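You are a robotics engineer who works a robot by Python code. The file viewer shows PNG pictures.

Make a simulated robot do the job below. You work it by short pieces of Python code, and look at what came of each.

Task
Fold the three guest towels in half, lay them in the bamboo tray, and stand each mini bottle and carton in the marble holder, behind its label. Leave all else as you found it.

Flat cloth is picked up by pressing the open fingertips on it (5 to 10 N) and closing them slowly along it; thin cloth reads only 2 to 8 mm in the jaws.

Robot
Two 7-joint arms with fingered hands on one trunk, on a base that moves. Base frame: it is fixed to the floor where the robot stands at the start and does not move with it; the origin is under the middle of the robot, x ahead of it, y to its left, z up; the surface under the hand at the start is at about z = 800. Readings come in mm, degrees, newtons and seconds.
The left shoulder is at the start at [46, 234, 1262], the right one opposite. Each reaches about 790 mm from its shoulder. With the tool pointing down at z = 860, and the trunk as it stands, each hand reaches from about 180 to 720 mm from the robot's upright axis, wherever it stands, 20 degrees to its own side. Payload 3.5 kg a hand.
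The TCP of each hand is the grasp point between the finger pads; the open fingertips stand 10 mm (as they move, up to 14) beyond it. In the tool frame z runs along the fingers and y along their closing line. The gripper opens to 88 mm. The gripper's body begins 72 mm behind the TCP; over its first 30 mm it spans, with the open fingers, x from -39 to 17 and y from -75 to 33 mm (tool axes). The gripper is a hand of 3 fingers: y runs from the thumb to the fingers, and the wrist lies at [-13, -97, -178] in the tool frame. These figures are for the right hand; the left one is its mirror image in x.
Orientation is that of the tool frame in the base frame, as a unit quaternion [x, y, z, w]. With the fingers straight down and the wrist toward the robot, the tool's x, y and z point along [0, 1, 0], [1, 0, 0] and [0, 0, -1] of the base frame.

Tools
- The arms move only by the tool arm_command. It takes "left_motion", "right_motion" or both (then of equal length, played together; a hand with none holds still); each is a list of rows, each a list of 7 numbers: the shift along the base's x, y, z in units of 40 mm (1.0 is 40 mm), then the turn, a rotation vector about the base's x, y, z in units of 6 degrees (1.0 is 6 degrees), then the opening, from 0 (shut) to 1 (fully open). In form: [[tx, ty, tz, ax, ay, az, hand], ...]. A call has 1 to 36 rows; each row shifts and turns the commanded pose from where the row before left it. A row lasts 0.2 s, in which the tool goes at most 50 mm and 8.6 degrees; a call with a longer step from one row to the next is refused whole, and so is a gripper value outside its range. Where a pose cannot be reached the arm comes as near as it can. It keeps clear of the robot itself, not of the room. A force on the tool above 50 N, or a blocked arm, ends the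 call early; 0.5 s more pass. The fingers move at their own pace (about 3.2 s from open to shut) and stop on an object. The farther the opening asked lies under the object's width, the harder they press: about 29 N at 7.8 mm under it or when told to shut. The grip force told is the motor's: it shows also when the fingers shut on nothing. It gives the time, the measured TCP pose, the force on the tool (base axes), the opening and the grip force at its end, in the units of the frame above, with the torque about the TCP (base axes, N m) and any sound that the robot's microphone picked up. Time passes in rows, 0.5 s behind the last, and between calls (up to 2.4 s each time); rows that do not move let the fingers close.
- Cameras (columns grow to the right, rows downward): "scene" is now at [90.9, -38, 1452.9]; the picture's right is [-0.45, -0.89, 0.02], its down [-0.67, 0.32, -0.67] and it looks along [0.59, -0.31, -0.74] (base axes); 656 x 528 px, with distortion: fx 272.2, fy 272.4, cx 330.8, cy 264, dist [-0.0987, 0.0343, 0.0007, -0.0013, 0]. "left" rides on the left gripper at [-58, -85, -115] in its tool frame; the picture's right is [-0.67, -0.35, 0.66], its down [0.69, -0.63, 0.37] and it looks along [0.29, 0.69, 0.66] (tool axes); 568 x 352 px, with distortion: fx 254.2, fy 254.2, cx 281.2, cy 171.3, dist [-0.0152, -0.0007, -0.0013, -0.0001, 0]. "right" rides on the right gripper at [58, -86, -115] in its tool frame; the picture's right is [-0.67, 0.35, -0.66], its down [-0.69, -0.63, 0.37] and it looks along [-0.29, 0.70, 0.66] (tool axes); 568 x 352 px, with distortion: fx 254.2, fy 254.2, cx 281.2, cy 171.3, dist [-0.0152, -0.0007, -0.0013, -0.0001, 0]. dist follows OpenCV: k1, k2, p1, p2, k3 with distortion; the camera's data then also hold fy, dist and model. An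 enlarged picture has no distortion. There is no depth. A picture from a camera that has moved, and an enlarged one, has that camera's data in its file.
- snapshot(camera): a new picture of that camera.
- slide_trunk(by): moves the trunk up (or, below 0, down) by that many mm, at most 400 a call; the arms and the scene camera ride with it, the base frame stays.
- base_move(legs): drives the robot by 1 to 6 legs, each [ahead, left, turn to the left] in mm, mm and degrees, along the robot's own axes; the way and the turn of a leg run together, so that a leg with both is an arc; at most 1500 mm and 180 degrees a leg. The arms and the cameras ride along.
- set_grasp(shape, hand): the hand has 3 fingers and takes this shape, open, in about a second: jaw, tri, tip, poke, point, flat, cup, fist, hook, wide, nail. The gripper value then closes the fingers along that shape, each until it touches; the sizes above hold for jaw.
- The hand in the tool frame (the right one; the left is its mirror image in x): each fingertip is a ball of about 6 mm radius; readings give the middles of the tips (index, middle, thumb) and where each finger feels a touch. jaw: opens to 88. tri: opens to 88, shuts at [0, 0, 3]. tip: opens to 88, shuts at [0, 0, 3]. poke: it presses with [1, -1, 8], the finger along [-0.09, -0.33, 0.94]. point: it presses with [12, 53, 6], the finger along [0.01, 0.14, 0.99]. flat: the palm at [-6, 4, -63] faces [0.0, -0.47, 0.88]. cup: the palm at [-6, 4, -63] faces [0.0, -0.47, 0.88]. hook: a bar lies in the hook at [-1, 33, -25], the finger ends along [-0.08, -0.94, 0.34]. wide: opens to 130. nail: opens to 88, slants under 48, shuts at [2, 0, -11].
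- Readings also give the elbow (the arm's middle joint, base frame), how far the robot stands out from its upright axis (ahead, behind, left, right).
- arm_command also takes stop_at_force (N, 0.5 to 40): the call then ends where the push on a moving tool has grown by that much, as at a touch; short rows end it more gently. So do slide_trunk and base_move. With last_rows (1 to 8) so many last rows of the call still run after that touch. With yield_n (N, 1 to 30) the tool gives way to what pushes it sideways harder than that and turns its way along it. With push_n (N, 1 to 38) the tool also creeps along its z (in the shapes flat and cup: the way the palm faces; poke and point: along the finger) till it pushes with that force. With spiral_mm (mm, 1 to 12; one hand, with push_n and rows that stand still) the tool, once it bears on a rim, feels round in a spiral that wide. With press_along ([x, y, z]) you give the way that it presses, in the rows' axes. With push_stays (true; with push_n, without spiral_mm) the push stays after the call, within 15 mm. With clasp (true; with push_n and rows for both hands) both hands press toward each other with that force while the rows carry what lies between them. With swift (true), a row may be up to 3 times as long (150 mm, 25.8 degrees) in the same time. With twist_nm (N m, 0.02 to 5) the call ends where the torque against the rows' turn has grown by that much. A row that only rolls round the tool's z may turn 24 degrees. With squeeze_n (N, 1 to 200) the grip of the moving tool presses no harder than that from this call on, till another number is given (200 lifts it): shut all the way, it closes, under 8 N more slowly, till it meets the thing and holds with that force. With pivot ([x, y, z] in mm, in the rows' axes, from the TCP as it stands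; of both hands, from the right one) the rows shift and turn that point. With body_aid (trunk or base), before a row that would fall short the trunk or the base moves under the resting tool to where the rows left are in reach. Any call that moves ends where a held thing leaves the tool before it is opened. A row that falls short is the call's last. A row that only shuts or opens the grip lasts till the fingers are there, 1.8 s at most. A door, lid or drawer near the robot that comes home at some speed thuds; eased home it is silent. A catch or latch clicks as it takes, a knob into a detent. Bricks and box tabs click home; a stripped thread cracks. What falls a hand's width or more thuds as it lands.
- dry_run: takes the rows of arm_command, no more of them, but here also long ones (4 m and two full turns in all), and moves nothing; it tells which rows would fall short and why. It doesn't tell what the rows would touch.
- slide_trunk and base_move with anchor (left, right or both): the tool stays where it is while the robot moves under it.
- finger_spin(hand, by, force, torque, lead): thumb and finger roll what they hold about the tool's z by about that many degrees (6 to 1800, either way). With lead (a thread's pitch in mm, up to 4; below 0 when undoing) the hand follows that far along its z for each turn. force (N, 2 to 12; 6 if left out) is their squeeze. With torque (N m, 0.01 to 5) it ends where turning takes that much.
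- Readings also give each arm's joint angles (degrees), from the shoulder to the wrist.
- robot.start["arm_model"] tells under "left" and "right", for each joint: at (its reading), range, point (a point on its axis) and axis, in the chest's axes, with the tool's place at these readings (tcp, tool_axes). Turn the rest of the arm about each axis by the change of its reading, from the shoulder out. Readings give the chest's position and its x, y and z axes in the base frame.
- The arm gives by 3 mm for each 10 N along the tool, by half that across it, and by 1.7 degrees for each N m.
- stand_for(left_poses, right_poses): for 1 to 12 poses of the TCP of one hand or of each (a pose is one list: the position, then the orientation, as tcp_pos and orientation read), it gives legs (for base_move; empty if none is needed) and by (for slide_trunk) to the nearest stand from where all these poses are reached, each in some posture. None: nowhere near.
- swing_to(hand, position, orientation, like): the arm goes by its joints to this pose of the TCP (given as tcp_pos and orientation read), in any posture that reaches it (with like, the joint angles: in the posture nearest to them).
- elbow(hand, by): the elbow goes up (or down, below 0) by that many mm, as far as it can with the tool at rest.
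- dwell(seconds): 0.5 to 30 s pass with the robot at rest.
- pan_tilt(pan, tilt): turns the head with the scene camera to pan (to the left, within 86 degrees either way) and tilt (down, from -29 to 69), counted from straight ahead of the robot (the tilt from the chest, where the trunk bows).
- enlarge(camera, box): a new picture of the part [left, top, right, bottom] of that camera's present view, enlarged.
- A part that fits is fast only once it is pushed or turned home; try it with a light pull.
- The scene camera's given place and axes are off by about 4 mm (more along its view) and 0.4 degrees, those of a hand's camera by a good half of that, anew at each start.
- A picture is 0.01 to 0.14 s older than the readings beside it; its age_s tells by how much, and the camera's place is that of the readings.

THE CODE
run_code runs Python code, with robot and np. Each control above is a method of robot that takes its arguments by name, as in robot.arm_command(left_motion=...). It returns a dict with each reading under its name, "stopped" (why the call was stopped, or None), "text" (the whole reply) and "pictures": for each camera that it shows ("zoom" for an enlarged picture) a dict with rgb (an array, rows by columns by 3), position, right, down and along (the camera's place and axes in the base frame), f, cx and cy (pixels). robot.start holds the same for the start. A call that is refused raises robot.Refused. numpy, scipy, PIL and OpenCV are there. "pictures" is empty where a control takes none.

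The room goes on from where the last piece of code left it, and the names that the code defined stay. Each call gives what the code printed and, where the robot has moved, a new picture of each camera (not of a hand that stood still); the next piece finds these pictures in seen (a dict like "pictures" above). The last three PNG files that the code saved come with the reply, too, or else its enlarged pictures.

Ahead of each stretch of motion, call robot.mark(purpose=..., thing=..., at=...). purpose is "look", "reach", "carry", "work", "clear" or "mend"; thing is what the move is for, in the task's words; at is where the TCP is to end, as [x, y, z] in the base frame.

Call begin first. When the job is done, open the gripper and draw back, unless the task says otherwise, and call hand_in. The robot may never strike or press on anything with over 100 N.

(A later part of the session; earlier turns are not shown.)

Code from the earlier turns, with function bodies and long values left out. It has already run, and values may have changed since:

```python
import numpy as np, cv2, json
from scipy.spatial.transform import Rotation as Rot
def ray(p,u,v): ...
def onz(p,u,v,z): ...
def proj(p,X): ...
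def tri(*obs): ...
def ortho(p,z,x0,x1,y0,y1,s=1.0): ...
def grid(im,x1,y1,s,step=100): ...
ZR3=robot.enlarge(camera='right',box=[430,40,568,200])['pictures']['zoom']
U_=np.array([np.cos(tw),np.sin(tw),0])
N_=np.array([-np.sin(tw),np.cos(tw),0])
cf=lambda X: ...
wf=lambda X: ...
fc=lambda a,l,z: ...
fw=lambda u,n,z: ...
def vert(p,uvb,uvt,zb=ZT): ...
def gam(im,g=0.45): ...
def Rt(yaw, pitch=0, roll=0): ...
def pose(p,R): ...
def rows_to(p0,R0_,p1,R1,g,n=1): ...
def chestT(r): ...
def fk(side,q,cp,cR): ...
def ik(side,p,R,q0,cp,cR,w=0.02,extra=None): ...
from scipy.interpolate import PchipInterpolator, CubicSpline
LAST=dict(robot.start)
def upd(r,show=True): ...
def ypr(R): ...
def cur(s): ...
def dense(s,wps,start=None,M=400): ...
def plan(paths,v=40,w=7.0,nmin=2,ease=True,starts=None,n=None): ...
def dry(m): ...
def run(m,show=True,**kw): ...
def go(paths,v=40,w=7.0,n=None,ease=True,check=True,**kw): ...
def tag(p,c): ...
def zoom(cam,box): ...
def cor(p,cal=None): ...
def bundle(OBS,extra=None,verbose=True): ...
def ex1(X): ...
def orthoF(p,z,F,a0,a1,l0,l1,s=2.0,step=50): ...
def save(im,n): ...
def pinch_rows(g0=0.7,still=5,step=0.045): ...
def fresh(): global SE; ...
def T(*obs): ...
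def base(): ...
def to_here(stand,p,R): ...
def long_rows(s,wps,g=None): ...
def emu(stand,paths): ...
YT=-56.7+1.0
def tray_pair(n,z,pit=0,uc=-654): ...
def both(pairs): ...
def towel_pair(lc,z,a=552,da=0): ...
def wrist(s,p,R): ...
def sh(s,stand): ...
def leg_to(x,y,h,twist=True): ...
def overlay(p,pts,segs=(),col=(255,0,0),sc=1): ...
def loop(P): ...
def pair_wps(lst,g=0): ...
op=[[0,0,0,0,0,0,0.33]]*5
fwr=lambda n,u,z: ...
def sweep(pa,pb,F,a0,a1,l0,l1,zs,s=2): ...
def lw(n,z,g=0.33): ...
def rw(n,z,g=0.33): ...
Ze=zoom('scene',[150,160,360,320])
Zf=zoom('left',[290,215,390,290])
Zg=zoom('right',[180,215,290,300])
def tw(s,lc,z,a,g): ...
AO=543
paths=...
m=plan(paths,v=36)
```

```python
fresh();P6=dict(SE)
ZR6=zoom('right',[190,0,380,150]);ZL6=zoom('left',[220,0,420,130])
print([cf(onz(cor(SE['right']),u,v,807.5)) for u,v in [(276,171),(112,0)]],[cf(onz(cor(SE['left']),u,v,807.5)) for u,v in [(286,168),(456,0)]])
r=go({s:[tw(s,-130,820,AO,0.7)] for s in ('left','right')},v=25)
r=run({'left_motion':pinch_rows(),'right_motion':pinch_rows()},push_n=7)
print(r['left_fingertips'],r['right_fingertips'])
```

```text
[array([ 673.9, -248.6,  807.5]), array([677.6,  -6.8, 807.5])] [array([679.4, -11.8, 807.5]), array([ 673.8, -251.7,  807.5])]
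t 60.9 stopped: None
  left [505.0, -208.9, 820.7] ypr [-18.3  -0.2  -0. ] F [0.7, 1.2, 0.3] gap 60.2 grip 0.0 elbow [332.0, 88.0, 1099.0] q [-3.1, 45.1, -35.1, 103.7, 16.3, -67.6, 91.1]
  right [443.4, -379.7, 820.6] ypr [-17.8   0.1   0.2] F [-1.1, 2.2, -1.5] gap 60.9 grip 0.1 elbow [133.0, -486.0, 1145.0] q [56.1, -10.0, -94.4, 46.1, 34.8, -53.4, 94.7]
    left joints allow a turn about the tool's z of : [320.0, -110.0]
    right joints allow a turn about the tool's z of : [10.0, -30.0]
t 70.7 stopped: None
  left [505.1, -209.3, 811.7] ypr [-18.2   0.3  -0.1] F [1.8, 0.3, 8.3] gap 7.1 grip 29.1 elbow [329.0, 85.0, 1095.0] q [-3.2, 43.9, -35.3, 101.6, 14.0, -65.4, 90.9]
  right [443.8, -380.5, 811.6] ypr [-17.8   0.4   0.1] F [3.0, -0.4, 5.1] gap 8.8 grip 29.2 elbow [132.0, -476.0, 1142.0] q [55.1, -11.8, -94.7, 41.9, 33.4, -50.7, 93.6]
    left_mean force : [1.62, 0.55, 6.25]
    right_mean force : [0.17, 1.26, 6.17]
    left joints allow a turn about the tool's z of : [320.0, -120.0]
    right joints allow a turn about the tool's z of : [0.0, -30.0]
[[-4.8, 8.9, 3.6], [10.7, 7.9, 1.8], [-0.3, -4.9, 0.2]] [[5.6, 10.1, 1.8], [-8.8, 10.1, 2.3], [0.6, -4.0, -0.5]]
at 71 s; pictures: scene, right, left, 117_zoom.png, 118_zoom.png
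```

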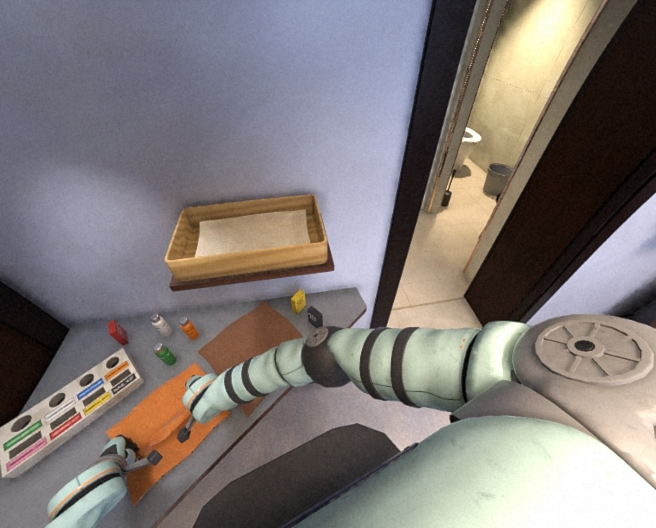

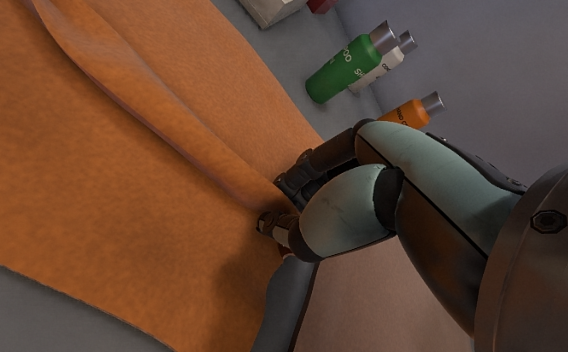

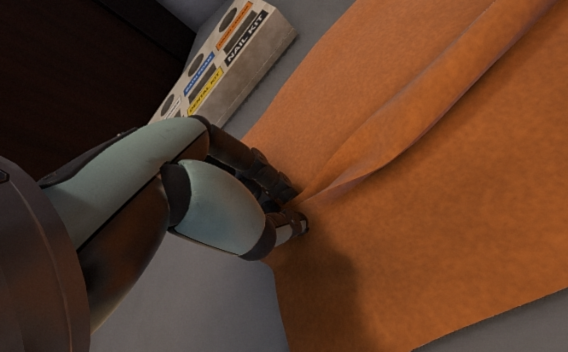

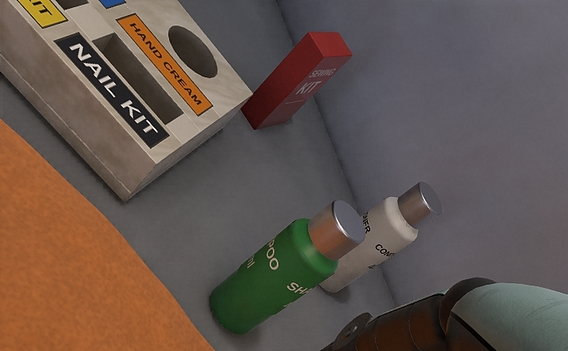

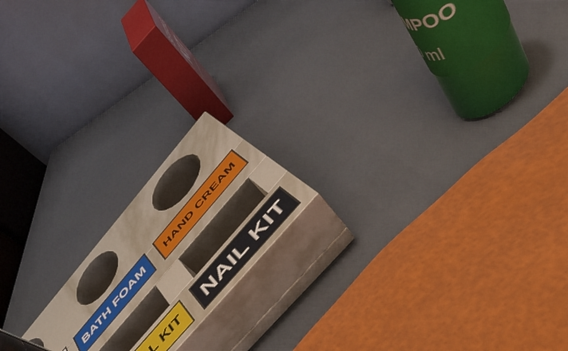

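```python
def pair_plan(wps,v=25,w=5,g=0,ease=True):
    (pl,Rl),(pr,Rr)=cur('left'),cur('right')
    c0=(pl+pr)/2;half=np.linalg.norm((pl-pr)[:2])/2
    d=(pl-pr);y0=np.degrees(np.arctan2(d[1],d[0]))-90
    K=np.array([[*c0,y0,0]]+[[*c,y,1] for c,y in wps])
    seg=np.maximum(np.linalg.norm(np.diff(K[:,:3],axis=0),axis=1)/v,np.abs(np.diff(K[:,3]))/w)
    Tt=np.concatenate([[0],np.cumsum(seg)]);N=int(np.ceil(Tt[-1]))+(2 if ease else 0);wt=np.ones(N)
    if ease and N>=4: wt[0]=wt[-1]=0.35;wt[1]=wt[-2]=0.75
    ts=np.concatenate([[0],np.cumsum(wt)])/wt.sum()*Tt[-1]
    Q=PchipInterpolator(Tt,K)(ts);out={}
    for s,sg,p0,Ra in (('left',1,pl,Rl),('right',-1,pr,Rr)):
        P=[q[:3]+sg*half*np.array([-np.sin(np.radians(q[3])),np.cos(np.radians(q[3])),0]) for q in Q];P[0]=p0
        Rs=[Rt(q[3]+(1-q[4])*(ypr(Ra)[0]-y0)) for q in Q];Rs[0]=Ra
        out[s+'_motion']=[rows_to(P[i],Rs[i],P[i+1],Rs[i+1],g)[0] for i in range(N)]
    return out
m=pair_plan([(fc(543,-130,880),-18.3),(fc(540,-138,970),-20),(fw(-520,305,1180),-38),(fw(-654,238,1315),YT)],v=24)
print(len(m['left_motion']),dry(m))
if dry(m).startswith('every'):
    robot.mark(purpose='work',thing='orange guest towel (fold in half by lifting its middle line)',at=list(map(float,tray_pair(238,1315)[0][0])))
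    r=run(m);Zc=zoom('scene',[130,170,350,330])
```

```text
28 every row is in reach
left fingertips at the last pose, as now bent (base frame): [[396.0, -493.0, 1309.0], [408.0, -483.0, 1310.0], [392.0, -478.0, 1311.0]]
right fingertips at the last pose, as now bent (base frame): [[255.0, -590.0, 1310.0], [244.0, -598.0, 1310.0], [244.0, -580.0, 1312.0]]
t 77.3 stopped: None
  left [395.1, -482.7, 1312.1] ypr [-55.6  -0.4   0.2] F [1.2, 0.0, 1.0] gap 2.0 grip 28.8 elbow [489.0, -195.0, 1337.0] q [80.1, 37.5, -38.0, 111.8, 113.4, -136.3, 111.3]
  right [245.3, -584.3, 1312.3] ypr [-56.   -0.1  -0.2] F [-1.1, 2.8, -1.4] gap 8.2 grip 29.4 elbow [-20.0, -712.0, 1447.0] q [98.9, 59.9, -61.4, 126.2, 128.5, -132.0, 148.1]
    left joints allow a turn about the tool's z of : [110.0, -90.0]
    right joints allow a turn about the tool's z of : [60.0, -130.0]
at 78 s; pictures: scene, right, left, 126_zoom.png
```

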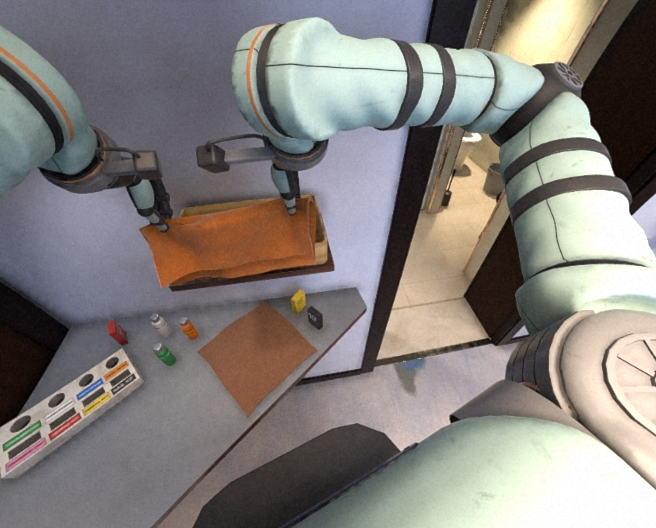

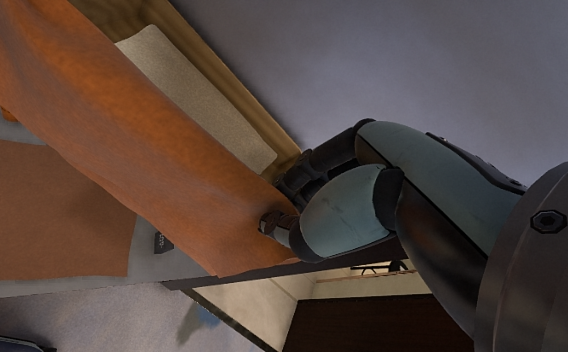

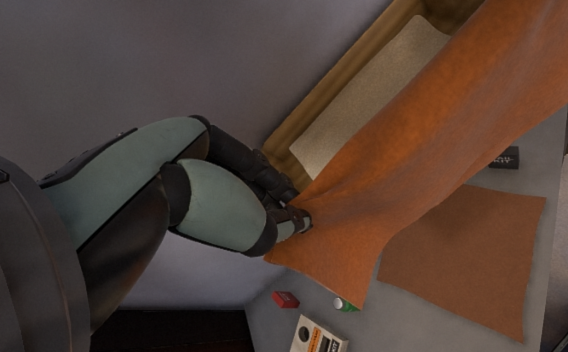

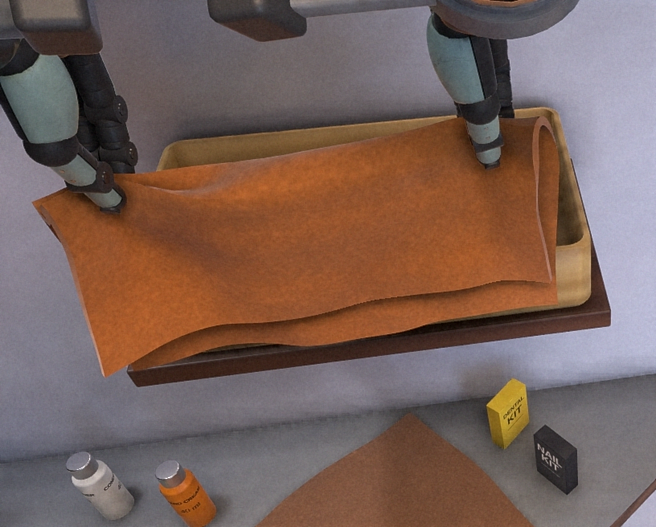

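```python
print(LAST['t'],cur('left')[0],cur('right')[0])
robot.mark(purpose='carry',thing='orange guest towel into the bamboo tray',at=list(map(float,tray_pair(62,1164)[0][0])))
m=pair_plan([(fw(-654,n,z),YT) for n,z in [(185,1290),(135,1254),(92,1211),(70,1182),(62,1164)]],v=13)
t=dry(m);print(len(m['left_motion']),t[:40])
if t.startswith('every'):
    r=run(m)
    Ze=zoom('scene',[150,160,360,320])
```

```text
77.3 [ 395.1 -482.7 1312.1] [ 245.3 -584.3 1312.3]
21 every row is in reach
left fingertips at
t 82.5 stopped: None
  left [491.6, -629.6, 1164.3] ypr [-55.6   0.1   0.1] F [1.2, -0.2, 2.3] gap 2.0 grip 29.2 elbow [425.0, -270.0, 1246.0] q [70.1, 14.2, -36.0, 67.6, 63.6, -97.7, 62.2]
  right [342.1, -732.3, 1163.7] ypr [-55.6  -0.4   0.2] F [-0.5, 1.3, 1.7] gap 8.2 grip 29.2 elbow [2.0, -718.0, 1278.0] q [65.9, 46.3, -49.7, 96.5, 80.7, -111.5, 105.1]
    left joints allow a turn about the tool's z of : [60.0, -70.0]
    right joints allow a turn about the tool's z of : [50.0, -140.0]
at 82 s; pictures: scene, right, left, 130_zoom.png
```

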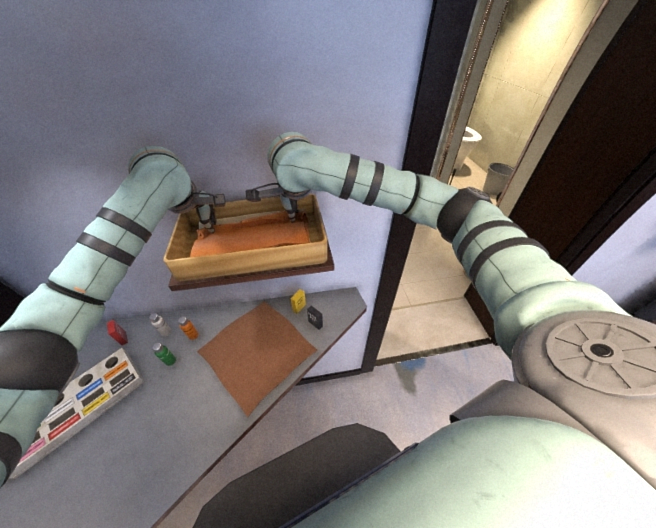

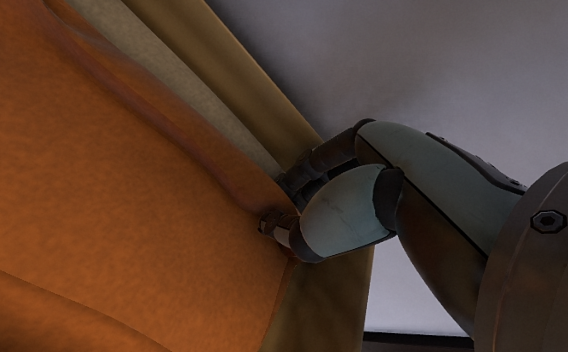

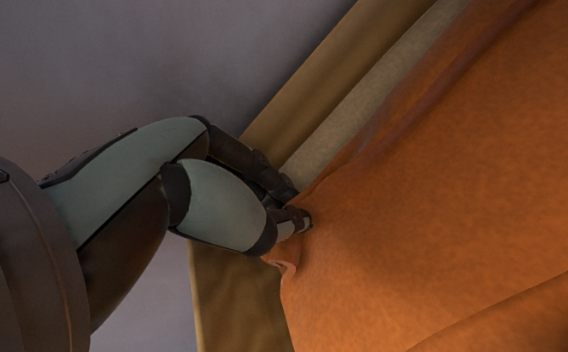

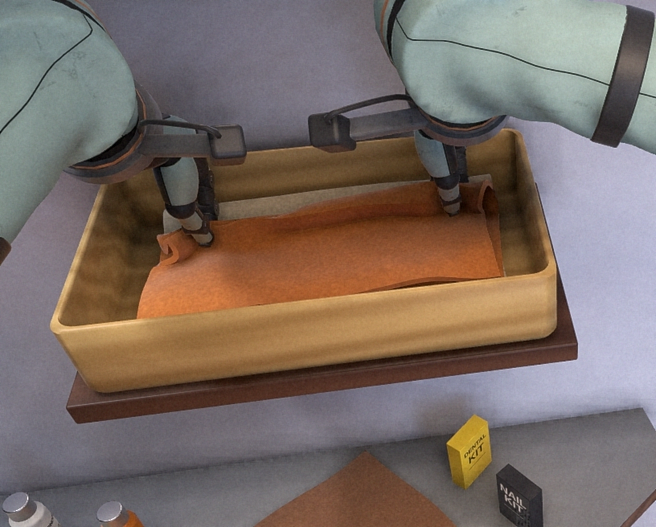

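```python
fresh();P7=dict(SE)
def nz(pa,uva,pb,uvb):
    o1,d1=ray(cor(pa),*uva);o2,d2=ray(cor(pb),*uvb)
    f=lambda d:np.array([d@U_,d@N_,d[2]])
    o1,o2,d1,d2=wf(o1),wf(o2),f(d1),f(d2)
    t=np.linalg.solve(np.array([[d1[1],-d2[1]],[d1[2],-d2[2]]]),o2[1:]-o1[1:]);return o1+d1*t[0],o2+d2*t[1]
print(nz(Ze,(470,278),SE['right'],(150,339)));print(nz(Ze,(420,282),SE['right'],(90,306)))
print('cam',wf(cor(SE['right'])['position']),wf(cor(SE['left'])['position']))
Za=zoom('scene',[255,205,325,255]);save(gam(Za['rgb'],0.7),'a.png')
save(gam(np.vstack([orthoF(SE['left'],1152,fwr,-190,10,-830,-480,2.2),orthoF(SE['right'],1152,fwr,-190,10,-830,-480,2.2)]),0.7),'b.png')
```

```text
(array([-753.4,  135.8, 1155.3]), array([-728.2,  135.8, 1155.3]))
(array([-718.7,  137.4, 1158.2]), array([-701.8,  137.4, 1158.2]))
cam [-689.4  144.6 1279.9] [-624.1  146.6 1276.2]
at 82 s; pictures: a.png, b.png
```

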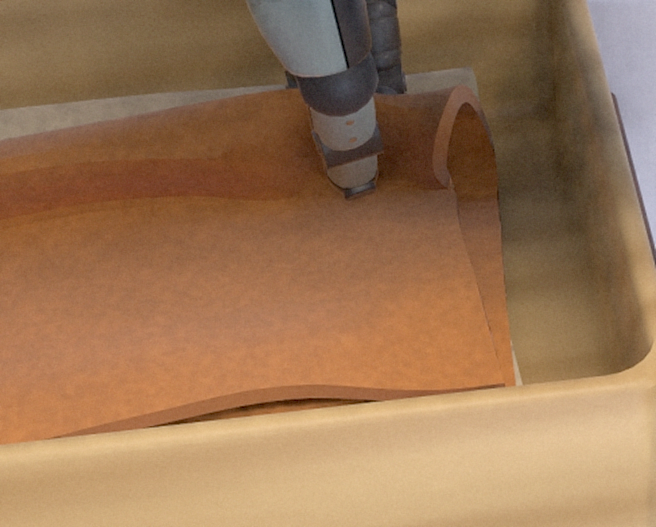

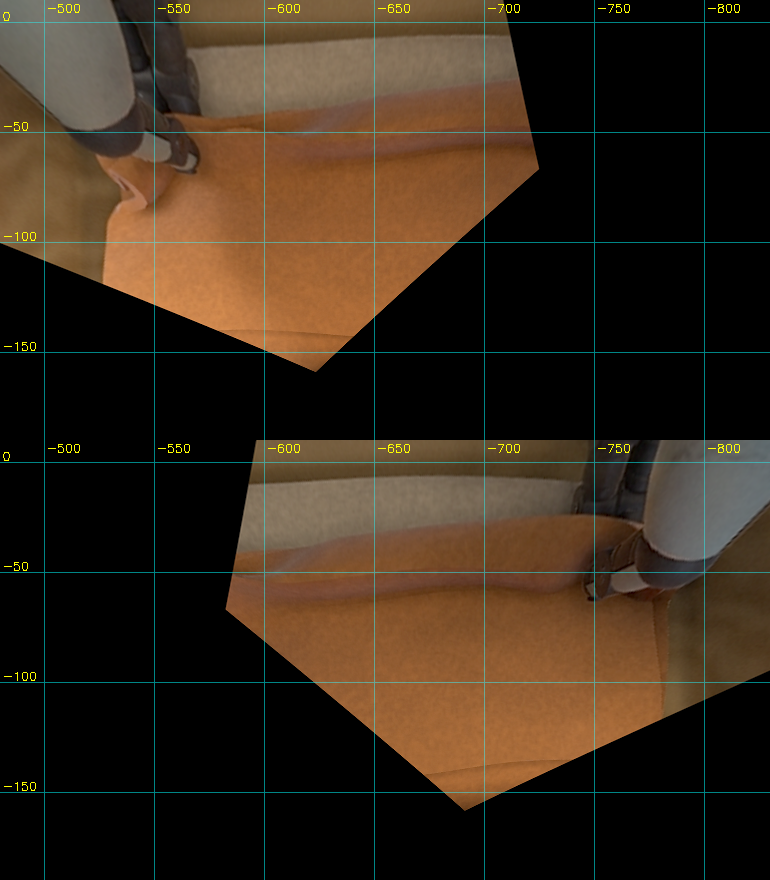

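```python
robot.mark(purpose='clear',thing='orange guest towel',at=list(map(float,tray_pair(130,1235)[0][0])))
m=plan(pair_wps([(59,1172),(53,1190),(70,1220),(130,1235)],g=0.33),v=12)
for k in m: m[k]=op+[row[:6]+[0.33] for row in m[k]]
print(dry(m)[:30]);r=run(m)
```

```text
every row is in reach
left fin
t 87.2 stopped: None
  left [455.3, -573.6, 1234.6] ypr [-56.   -0.1  -0.2] F [0.9, -0.2, 0.1] gap 30.6 grip 0.2 elbow [447.0, -246.0, 1254.0] q [69.5, 20.1, -31.9, 88.6, 79.8, -121.6, 80.1]
  right [305.0, -675.4, 1234.7] ypr [-55.6   0.1   0.1] F [-0.4, 3.3, -1.0] gap 29.2 grip 0.1 elbow [-8.0, -727.0, 1333.0] q [74.9, 52.5, -51.4, 111.4, 100.5, -126.7, 124.6]
    left joints allow a turn about the tool's z of : [100.0, -100.0]
    right joints allow a turn about the tool's z of : [80.0, -140.0]
at 87 s; pictures: scene, right, left
```

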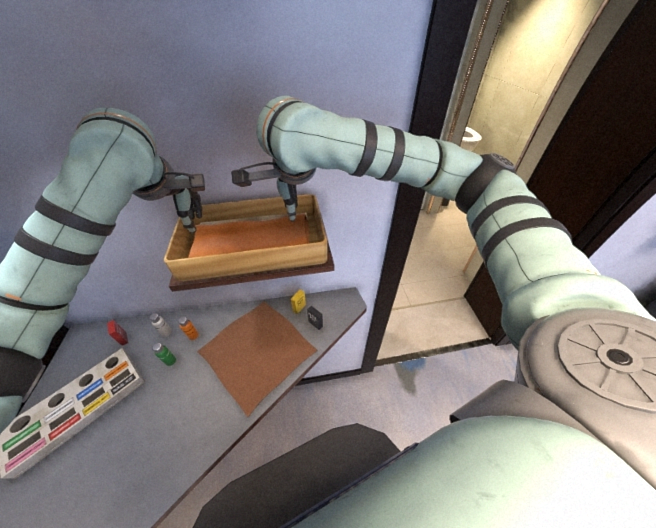

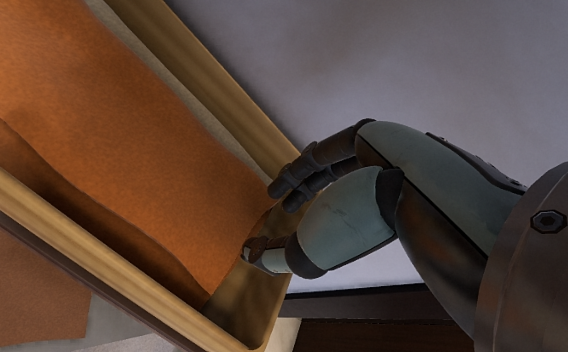

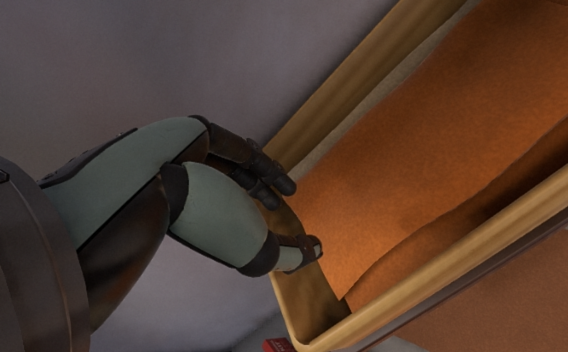

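```python
fresh();P8=dict(SE)
save(gam(np.vstack([orthoF(SE['left'],1150,fwr,-200,10,-830,-480,2.2),orthoF(SE['right'],1150,fwr,-200,10,-830,-480,2.2)]),0.7),'a.png')
Ze=zoom('scene',[150,160,360,320]);save(Ze['rgb'],'b.png')
```

```text
at 87 s; pictures: a.png, b.png
```

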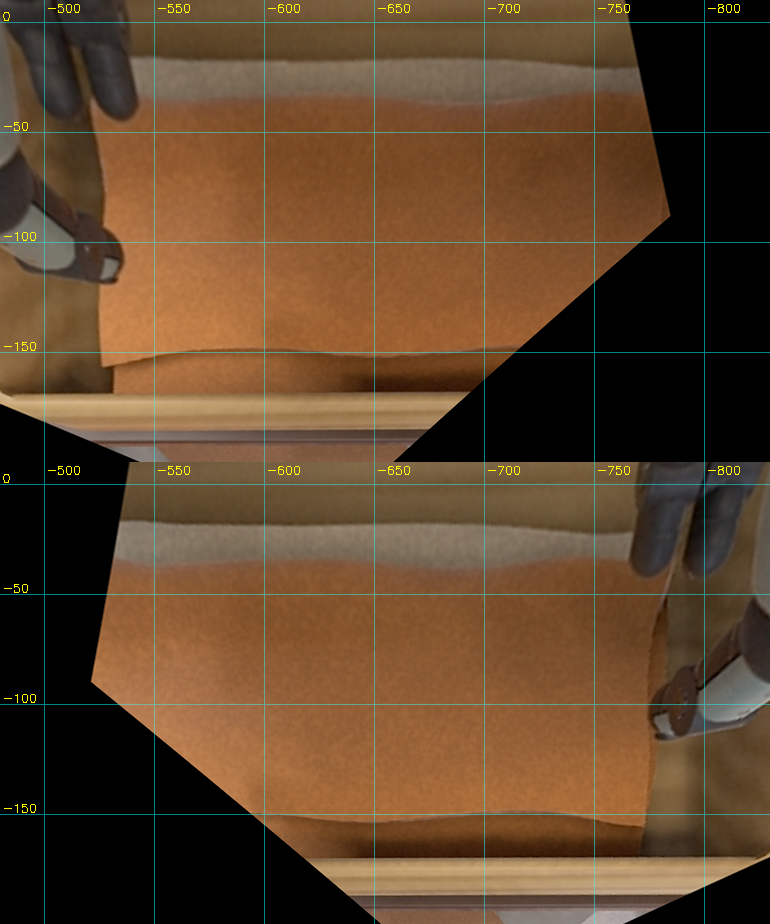

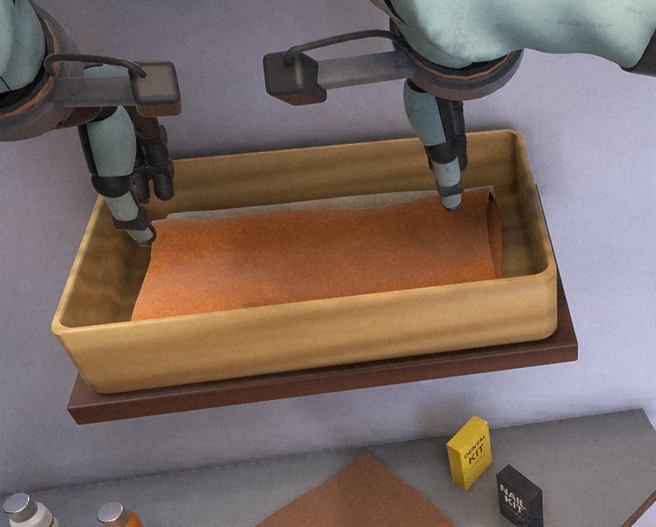

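```python
tip=onz(cor(ZR3),398,178,1111);print('bracket tip',wf(tip))
def on_u(p,uv,u0):
    o,d=ray(cor(p),*uv);t=(u0-wf(o)[0])/(d@U_);return wf(o+t*d)
for uv in [(404,218),(360,268),(440,262),(370,278)]: print(on_u(ZR3,uv,wf(tip)[0]))
BOX={'shelf':((-821,-486),(0,191),(1115,1133)),'tray':((-811,-497),(0,183),(1133,1193)),'wall':((-1100,100),(-100,0),(0,2500)),'lwall':((0,100),(-100,2000),(0,2500)),
     'brL':((-545,-515),(0,130),(1040,1115)),'brL2':((-545,-515),(0,50),(980,1115)),'brR':((-792,-762),(0,130),(1040,1115)),'brR2':((-792,-762),(0,50),(980,1115)),'frame':((-1110,-1000),(0,25),(0,2200))}
def boxd(X,b):
    w=wf(X);lo=np.array([i[0] for i in b]);hi=np.array([i[1] for i in b]);return np.linalg.norm(np.maximum(0,np.maximum(lo-w,w-hi)))
def spheres(s,q,cp,cR):
    p,R,pts=fk(s,q,cp,cR);S=[];sx=1 if s=='right' else -1
    for t in np.linspace(0,1,6): S.append(('upper',pts[1]+(pts[3]-pts[1])*t,52))
    for t in np.linspace(0,1,10): S.append(('fore',pts[3]+(pts[5]-pts[3])*t,42))
    S+= [('wrist',pts[5],52),('wrist',pts[6],48),('body',p+R@[-11*sx,-55,-125],45),('body',p+R@[-11*sx,-10,-88],38),('cam',p+R@[58*sx,-86,-120],26)]
    return S
def clear(s,q,cp,cR):
    return min((round(boxd(X,b)-r),n,k) for n,X,r in spheres(s,q,cp,cR) for k,b in BOX.items())
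def predict(s,m,q=None,ch=None,start=None,verbose=False):
    cp,cR=ch or chestT(LAST);q=np.array(LAST[s+'_joint angles'] if q is None else q,float);p,R=start or cur(s);out=[]
    for row in m[s+'_motion']:
        p=p+40*np.array(row[:3]);R=Rot.from_rotvec(np.array(row[3:6])*6,degrees=True)*R
        q,e=ik(s,p,R,q,cp,cR);out.append((clear(s,q,cp,cR),round(e,1),fk(s,q,cp,cR)[2][3].round()))
    return q,out
AB=547
def pre(s,a,z,g=0.7): return tw(s,-398,z,a,g)
paths={'left':[lw(235,1228,0.5),(fw(-540,300,1080),Rt(-40),0.7),pre('left',455,900),pre('left',490,850)],'right':[rw(245,1228,0.5),(fw(-715,262,1080),Rt(-40),0.7),pre('right',455,900),pre('right',490,850)]}
m=plan(paths,v=34);print(len(m['left_motion']),dry(m)[:200])
for s in ('right','left'):
    q,o=predict(s,m);print(s,q);print([x[0] for x in o]);print(o[-1])
    if s=='right':
        m2=plan({s:[pre(s,530,830),pre(s,AB,818)]},starts={s:pre(s,490,850)[:2]},v=15)
        q,o=predict(s,m2,q,start=pre(s,490,850)[:2]);print(q,[x[0] for x in o],o[-1])
```

```text
bracket tip [-437.7  -28.7 1111. ]
[-437.7 -113.4 1101.5]
[-437.7 -207.1 1050.4]
[-437.7 -269.6 1107. ]
[-437.7 -250.5 1050.6]
18 every row is in reach
left fingertips at the last pose, as now bent (base frame): [[390.0, -457.0, 847.0], [394.0, -443.0, 847.0], [351.0, -439.0, 848.0]]
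right fingertips at the last pose, as now ben
right [ 48.3  38.6 -83.5  87.3  32.2 -48.1  80.4]
[(92, 'body', 'tray'), (91, 'body', 'tray'), (95, 'body', 'tray'), (102, 'body', 'tray'), (101, 'body', 'tray'), (87, 'body', 'tray'), (67, 'body', 'tray'), (52, 'body', 'tray'), (48, 'body', 'tray'), (39, 'body', 'shelf'), (28, 'body', 'shelf'), (24, 'body', 'shelf'), (35, 'body', 'shelf'), (36, 'wrist', 'shelf'), (36, 'wrist', 'shelf'), (38, 'wrist', 'shelf'), (44, 'fore', 'shelf'), (44, 'fore', 'shelf')]
((44, 'fore', 'shelf'), np.float64(0.0), array([ -22., -682., 1170.]))
[ 52.5  26.8 -86.8  64.1  36.8 -35.5  71.4] [(43, 'fore', 'shelf'), (40, 'fore', 'shelf'), (36, 'fore', 'shelf'), (33, 'fore', 'shelf'), (32, 'fore', 'shelf'), (30, 'fore', 'shelf'), (29, 'fore', 'shelf')] ((29, 'fore', 'shelf'), np.float64(0.0), array([  35., -649., 1161.]))
left [  38.8   21.1  -76.3   90.7   38.5 -105.2  137. ]
[(91, 'body', 'tray'), (91, 'body', 'tray'), (92, 'body', 'tray'), (98, 'body', 'tray'), (101, 'body', 'tray'), (95, 'body', 'tray'), (87, 'body', 'tray'), (85, 'body', 'tray'), (90, 'body', 'tray'), (87, 'body', 'shelf'), (90, 'body', 'shelf'), (97, 'body', 'shelf'), (110, 'body', 'shelf'), (126, 'body', 'shelf'), (144, 'body', 'shelf'), (151, 'wrist', 'shelf'), (148, 'wrist', 'shelf'), (145, 'wrist', 'shelf')]
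((145, 'wrist', 'shelf'), np.float64(0.0), array([ 394., -149., 1102.]))
at 87 s; pictures: scene
```

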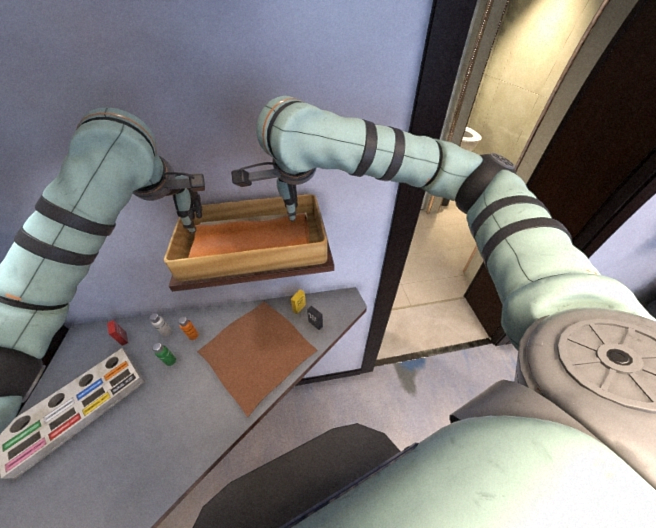

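```python
paths={'left':[lw(240,1228,0.5),(fw(-538,325,1080),Rt(-40),0.7),pre('left',445,900),pre('left',490,848)],'right':[rw(252,1228,0.5),(fw(-712,280,1080),Rt(-40),0.7),pre('right',445,900),pre('right',490,848)]}
m=plan(paths,v=34);t=dry(m);print(len(m['left_motion']),t[:30])
q,o=predict('right',m);print(min(x[0] for x in o))
if t.startswith('every'):
    robot.mark(purpose='reach',thing='brown guest towel',at=list(map(float,towel_pair(-398,816,AB)[0][0])))
    r=run(m)
    print('now',clear('right',LAST['right_joint angles'],*chestT(LAST)))
    m2=plan({s:[pre(s,530,832),pre(s,AB,820)] for s in ('left','right')},v=15)
    q,o=predict('right',m2);print(q,[x[0] for x in o],o[-1],dry(m2)[:30])
```

```text
19 every row is in reach
left fin
(37, 'body', 'shelf')
t 91.3 stopped: None
  left [370.5, -445.8, 847.5] ypr [-18.1   0.1   0.2] F [1.0, 0.8, -0.5] gap 60.9 grip 0.1 elbow [391.0, -150.0, 1103.0] q [38.7, 20.7, -77.0, 89.5, 37.9, -104.3, 137.3]
  right [309.2, -617.9, 848.1] ypr [-18.6  -0.1  -0.2] F [-1.8, 3.0, 0.3] gap 59.8 grip 0.0 elbow [-26.0, -677.0, 1163.0] q [46.4, 37.8, -81.4, 86.3, 32.0, -48.6, 78.5]
    left joints allow a turn about the tool's z of : [360.0, -50.0]
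    right joints allow a turn about the tool's z of : [120.0, -100.0]
now (49, 'fore', 'shelf')
[ 51.4  26.7 -84.6  64.   37.1 -36.2  69.2] [(45, 'fore', 'shelf'), (42, 'fore', 'shelf'), (37, 'fore', 'shelf'), (34, 'fore', 'shelf'), (32, 'fore', 'shelf'), (30, 'wrist', 'brR'), (30, 'fore', 'shelf')] ((30, 'fore', 'shelf'), np.float64(0.0), array([  32., -647., 1159.])) every row is in reach
left fin
at 91 s; pictures: scene, right, left
```

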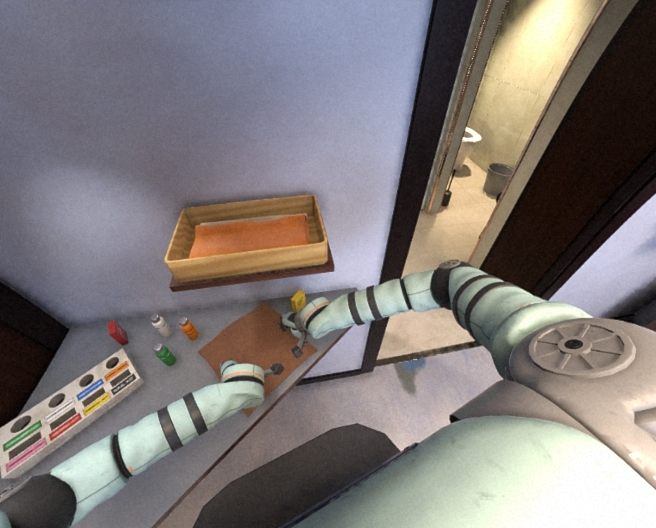

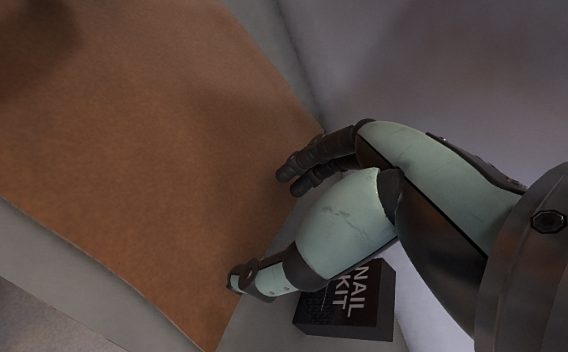

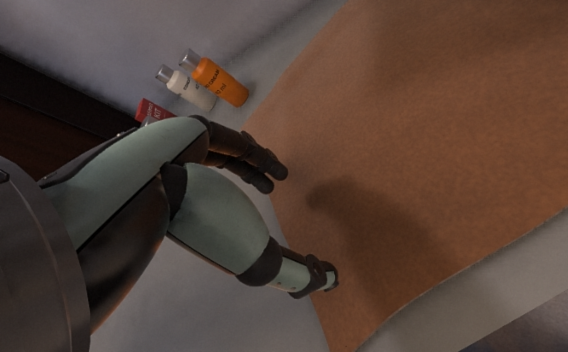

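```python
fresh();P9=dict(SE)
ZN9=zoom('right',[275,245,415,352]);ZL9=zoom('left',[120,35,270,135])
r=run(m2)
r=run({'left_motion':pinch_rows(),'right_motion':pinch_rows()},push_n=7)
print(r['left_fingertips'],r['right_fingertips'],clear('right',LAST['right_joint angles'],*chestT(LAST)))
```

```text
t 93.1 stopped: None
  left [425.0, -463.4, 820.0] ypr [-18.6  -0.3  -0.1] F [0.7, 0.6, 0.7] gap 60.9 grip 0.1 elbow [402.0, -168.0, 1119.0] q [43.6, 20.5, -79.1, 75.8, 35.8, -87.0, 129.2]
  right [364.2, -635.0, 819.9] ypr [-18.6  -0.1  -0.1] F [-0.7, 0.9, -1.7] gap 59.8 grip 0.2 elbow [32.0, -646.0, 1158.0] q [51.6, 26.4, -85.1, 63.9, 36.6, -36.5, 70.4]
    left joints allow a turn about the tool's z of : [140.0, -70.0]
    right joints allow a turn about the tool's z of : [80.0, -20.0]
t 101.8 stopped: None
  left [425.0, -463.7, 812.1] ypr [-18.6   0.1  -0.2] F [3.2, -0.7, 7.9] gap 6.1 grip 29.1 elbow [397.0, -170.0, 1116.0] q [43.1, 19.6, -79.4, 73.6, 34.1, -85.2, 128.9]
  right [365.4, -636.2, 811.7] ypr [-18.6   0.5  -0.2] F [-1.3, -0.8, 6.8] gap 8.2 grip 29.0 elbow [34.0, -640.0, 1152.0] q [50.7, 24.9, -84.7, 60.9, 35.0, -34.4, 69.6]
    left_mean force : [2.75, -0.3, 6.14]
    right_mean force : [1.25, 1.31, 6.12]
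    left joints allow a turn about the tool's z of : [140.0, -60.0]
    right joints allow a turn about the tool's z of : [80.0, -20.0]
[[-5.1, 10.8, 3.4], [9.3, 10.6, 2.7], [-1.7, -5.4, 0.3]] [[5.2, 8.7, 1.9], [-8.6, 10.1, 2.8], [0.6, -3.8, 0.7]] (38, 'fore', 'shelf')
at 102 s; pictures: scene, right, left, 143_zoom.png, 144_zoom.png
```

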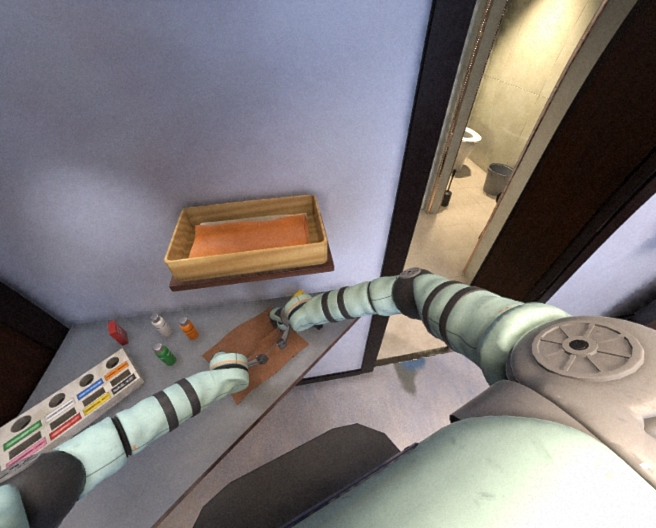

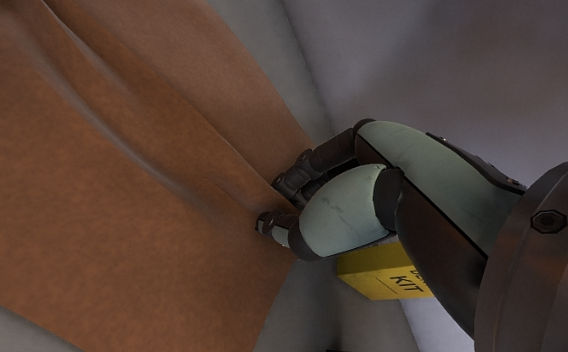

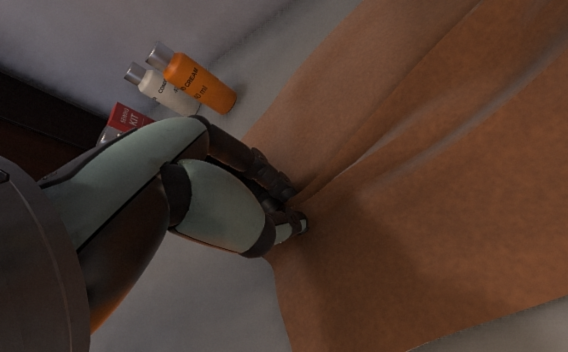

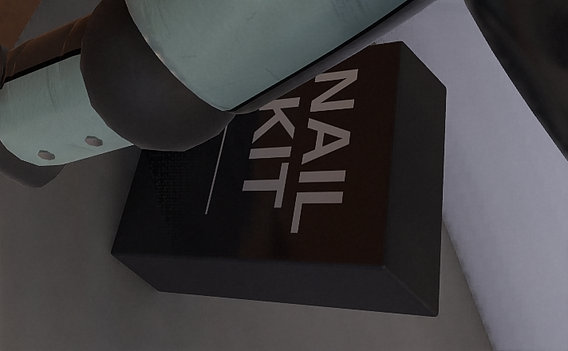

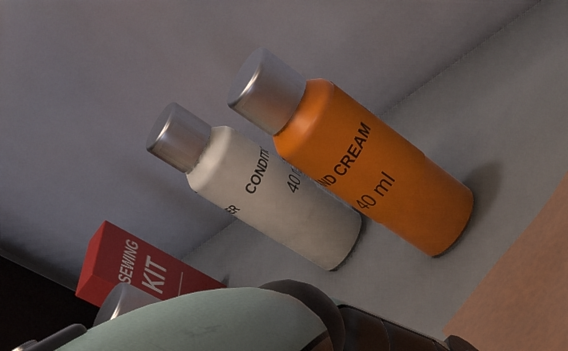

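```python
m=pair_plan([(fc(535,-378,848),-18.3),(fc(503,-328,912),-19),(fc(470,-280,1000),-24),(fw(-595,305,1180),-43),(fw(-654,240,1320),YT)],v=24)
t=dry(m);print(len(m['left_motion']),t[:300])
q,o=predict('right',m);print([x[0][0] for x in o],min(x[0] for x in o),max(x[1] for x in o))
q,o2=predict('left',m);print(min(x[0] for x in o2),max(x[1] for x in o2))
if t.startswith('every') and min(x[0][0] for x in o)>18:
    robot.mark(purpose='work',thing='brown guest towel (fold in half by lifting its middle line)',at=list(map(float,tray_pair(240,1320)[0][0])))
    r=run(m);Zc=zoom('scene',[130,170,350,330])
```

```text
27 every row is in reach
left fingertips at the last pose, as now bent (base frame): [[397.0, -492.0, 1315.0], [408.0, -485.0, 1316.0], [392.0, -478.0, 1317.0]]
right fingertips at the last pose, as now bent (base frame): [[253.0, -588.0, 1314.0], [242.0, -598.0, 1313.0], [242.0, -580.0, 1315.0]]
[32, 29, 26, 28, 28, 32, 41, 45, 51, 49, 47, 47, 50, 56, 64, 67, 73, 82, 93, 105, 118, 130, 143, 157, 171, 182, 187] (26, 'fore', 'shelf') 0.0
(127, 'wrist', 'shelf') 0.1
t 107.8 stopped: None
  left [395.4, -480.7, 1317.6] ypr [-55.3  -0.5  -0.1] F [0.2, -1.2, 0.2] gap 4.4 grip 29.5 elbow [492.0, -188.0, 1353.0] q [82.4, 40.0, -40.4, 111.7, 113.5, -132.1, 110.0]
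  right [244.0, -583.2, 1316.0] ypr [-55.4  -0.2   0.2] F [1.7, 3.3, -1.7] gap 3.4 grip 28.6 elbow [-20.0, -714.0, 1442.0] q [97.4, 59.6, -58.8, 126.3, 129.8, -134.0, 148.7]
    left joints allow a turn about the tool's z of : [110.0, -90.0]
    right joints allow a turn about the tool's z of : [60.0, -120.0]
at 108 s; pictures: scene, right, left, 150_zoom.png
```

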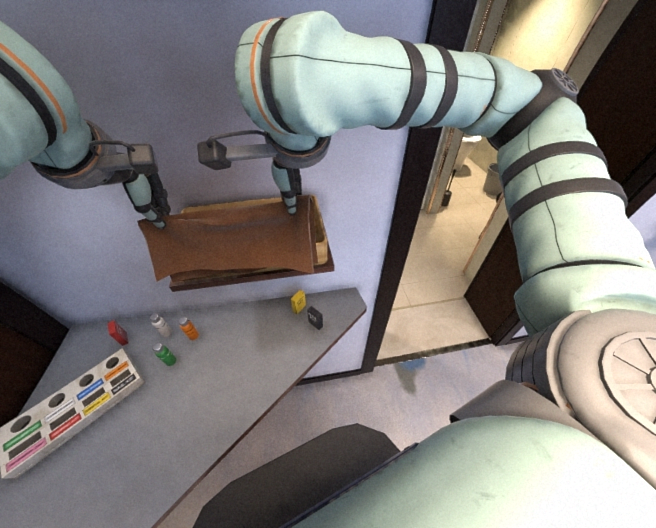

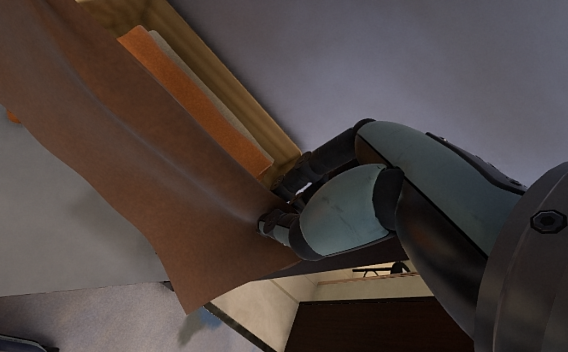

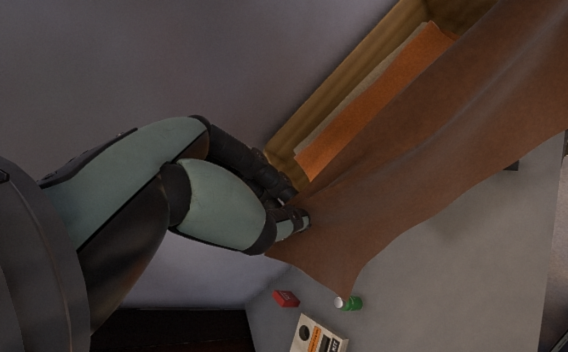

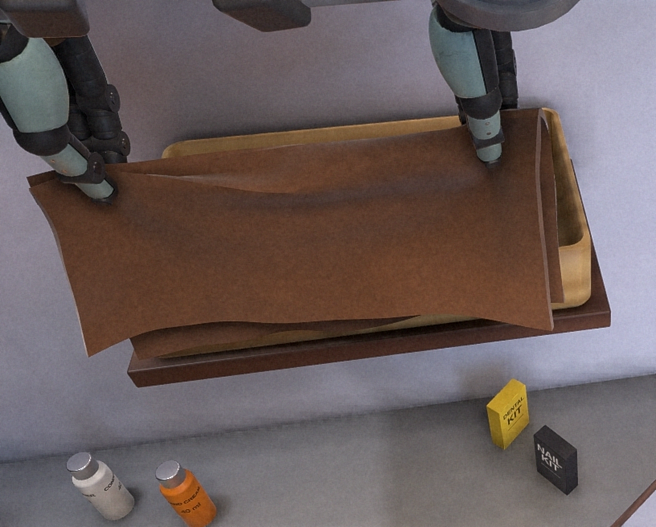

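```python
fresh()
print(wf(T((Zc,89,356),(SE['left'],343,306))[0]),wf(T((Zc,552,330),(SE['right'],188,316))[0]))
robot.mark(purpose='carry',thing='brown guest towel into the bamboo tray',at=list(map(float,tray_pair(58,1171)[0][0])))
m=pair_plan([(fw(-654,n,z),YT) for n,z in [(185,1294),(135,1258),(90,1217),(67,1189),(58,1171)]],v=13)
t=dry(m);print(len(m['left_motion']),t[:40])
if t.startswith('every'):
    r=run(m)
    Ze=zoom('scene',[150,160,360,320])
```

```text
[-530.8  273.6 1237.8] [-768.9  285.1 1225.6]
21 every row is in reach
left fingertips at
t 113.1 stopped: None
  left [494.0, -633.8, 1171.7] ypr [-55.8   0.4   0.2] F [0.4, 0.4, 2.3] gap 4.1 grip 28.7 elbow [430.0, -271.0, 1263.0] q [72.6, 15.7, -39.7, 65.7, 66.1, -94.7, 62.1]
  right [343.4, -736.2, 1171.2] ypr [-55.4  -0.2   0.2] F [-1.6, 3.1, 0.7] gap 3.4 grip 29.1 elbow [6.0, -713.0, 1266.0] q [63.4, 43.8, -44.5, 95.5, 79.4, -114.8, 103.1]
    left joints allow a turn about the tool's z of : [60.0, -60.0]
    right joints allow a turn about the tool's z of : [50.0, -130.0]
at 113 s; pictures: scene, right, left, 154_zoom.png
```

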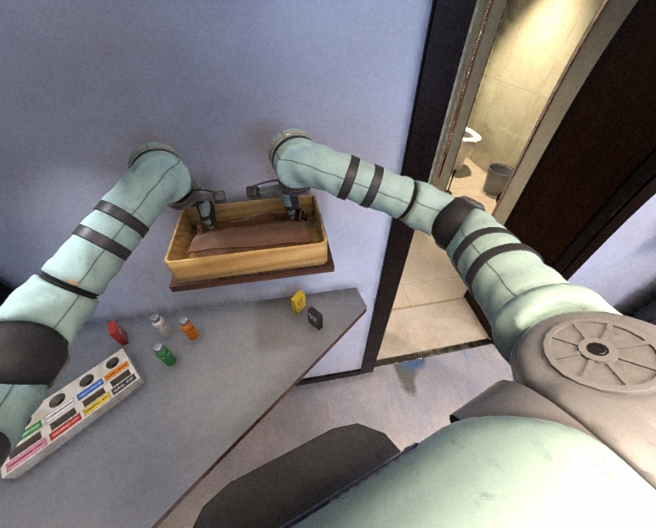

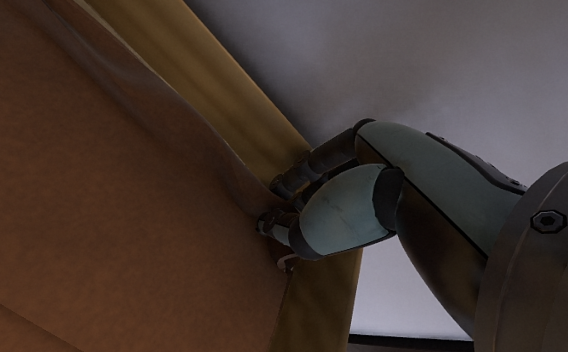

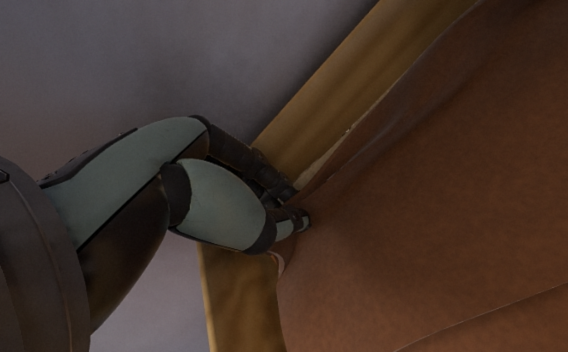

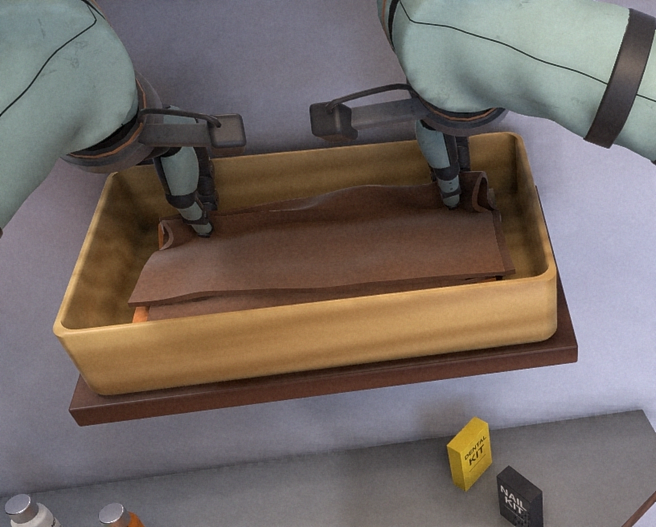

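```python
robot.mark(purpose='clear',thing='brown guest towel',at=list(map(float,tray_pair(130,1238)[0][0])))
m=plan(pair_wps([(57,1180),(53,1197),(70,1224),(130,1238)],g=0.33),v=12)
for k in m: m[k]=op+[row[:6]+[0.33] for row in m[k]]
print(dry(m)[:30]);r=run(m)
```

```text
every row is in reach
left fin
t 117.6 stopped: None
  left [456.0, -573.4, 1237.3] ypr [-55.8  -0.1  -0.1] F [0.9, -0.7, 0.5] gap 28.6 grip 0.0 elbow [454.0, -241.0, 1268.0] q [71.5, 22.7, -35.3, 88.4, 81.8, -118.8, 81.0]
  right [304.8, -675.7, 1236.7] ypr [-56.    0.   -0.4] F [-1.9, 1.7, -0.9] gap 29.2 grip 0.0 elbow [-4.0, -726.0, 1326.0] q [73.5, 51.1, -48.9, 111.0, 101.5, -130.5, 125.8]
    left joints allow a turn about the tool's z of : [100.0, -100.0]
    right joints allow a turn about the tool's z of : [80.0, -140.0]
at 118 s; pictures: scene, right, left
```

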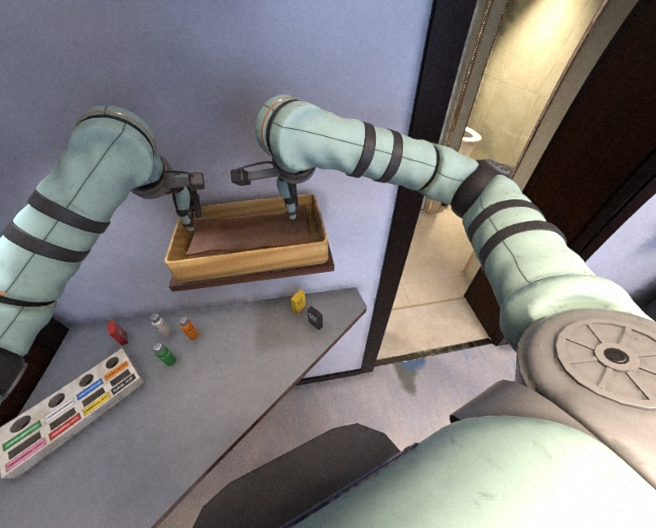

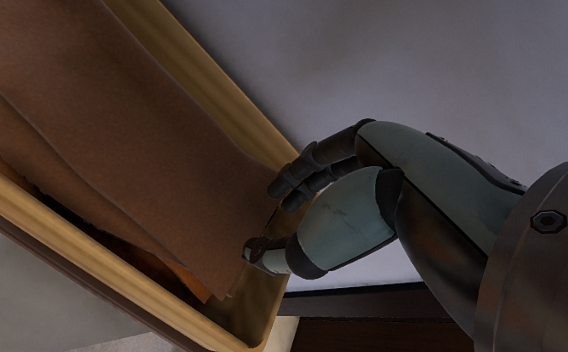

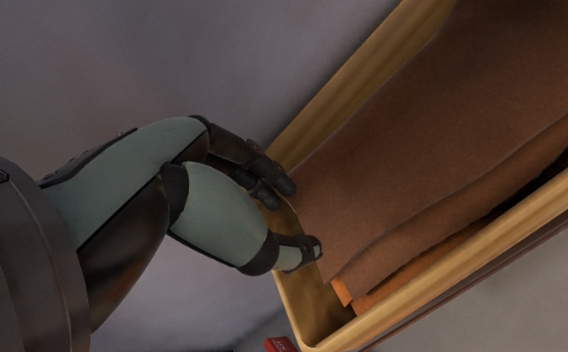

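```python
fresh();P10=dict(SE)
save(gam(np.vstack([orthoF(SE['left'],1159,fwr,-200,10,-830,-480,2.2),orthoF(SE['right'],1159,fwr,-200,10,-830,-480,2.2)]),0.55),'a.png')
Ze=zoom('scene',[150,160,360,320]);save(Ze['rgb'],'b.png')
```

```text
at 118 s; pictures: a.png, b.png
```

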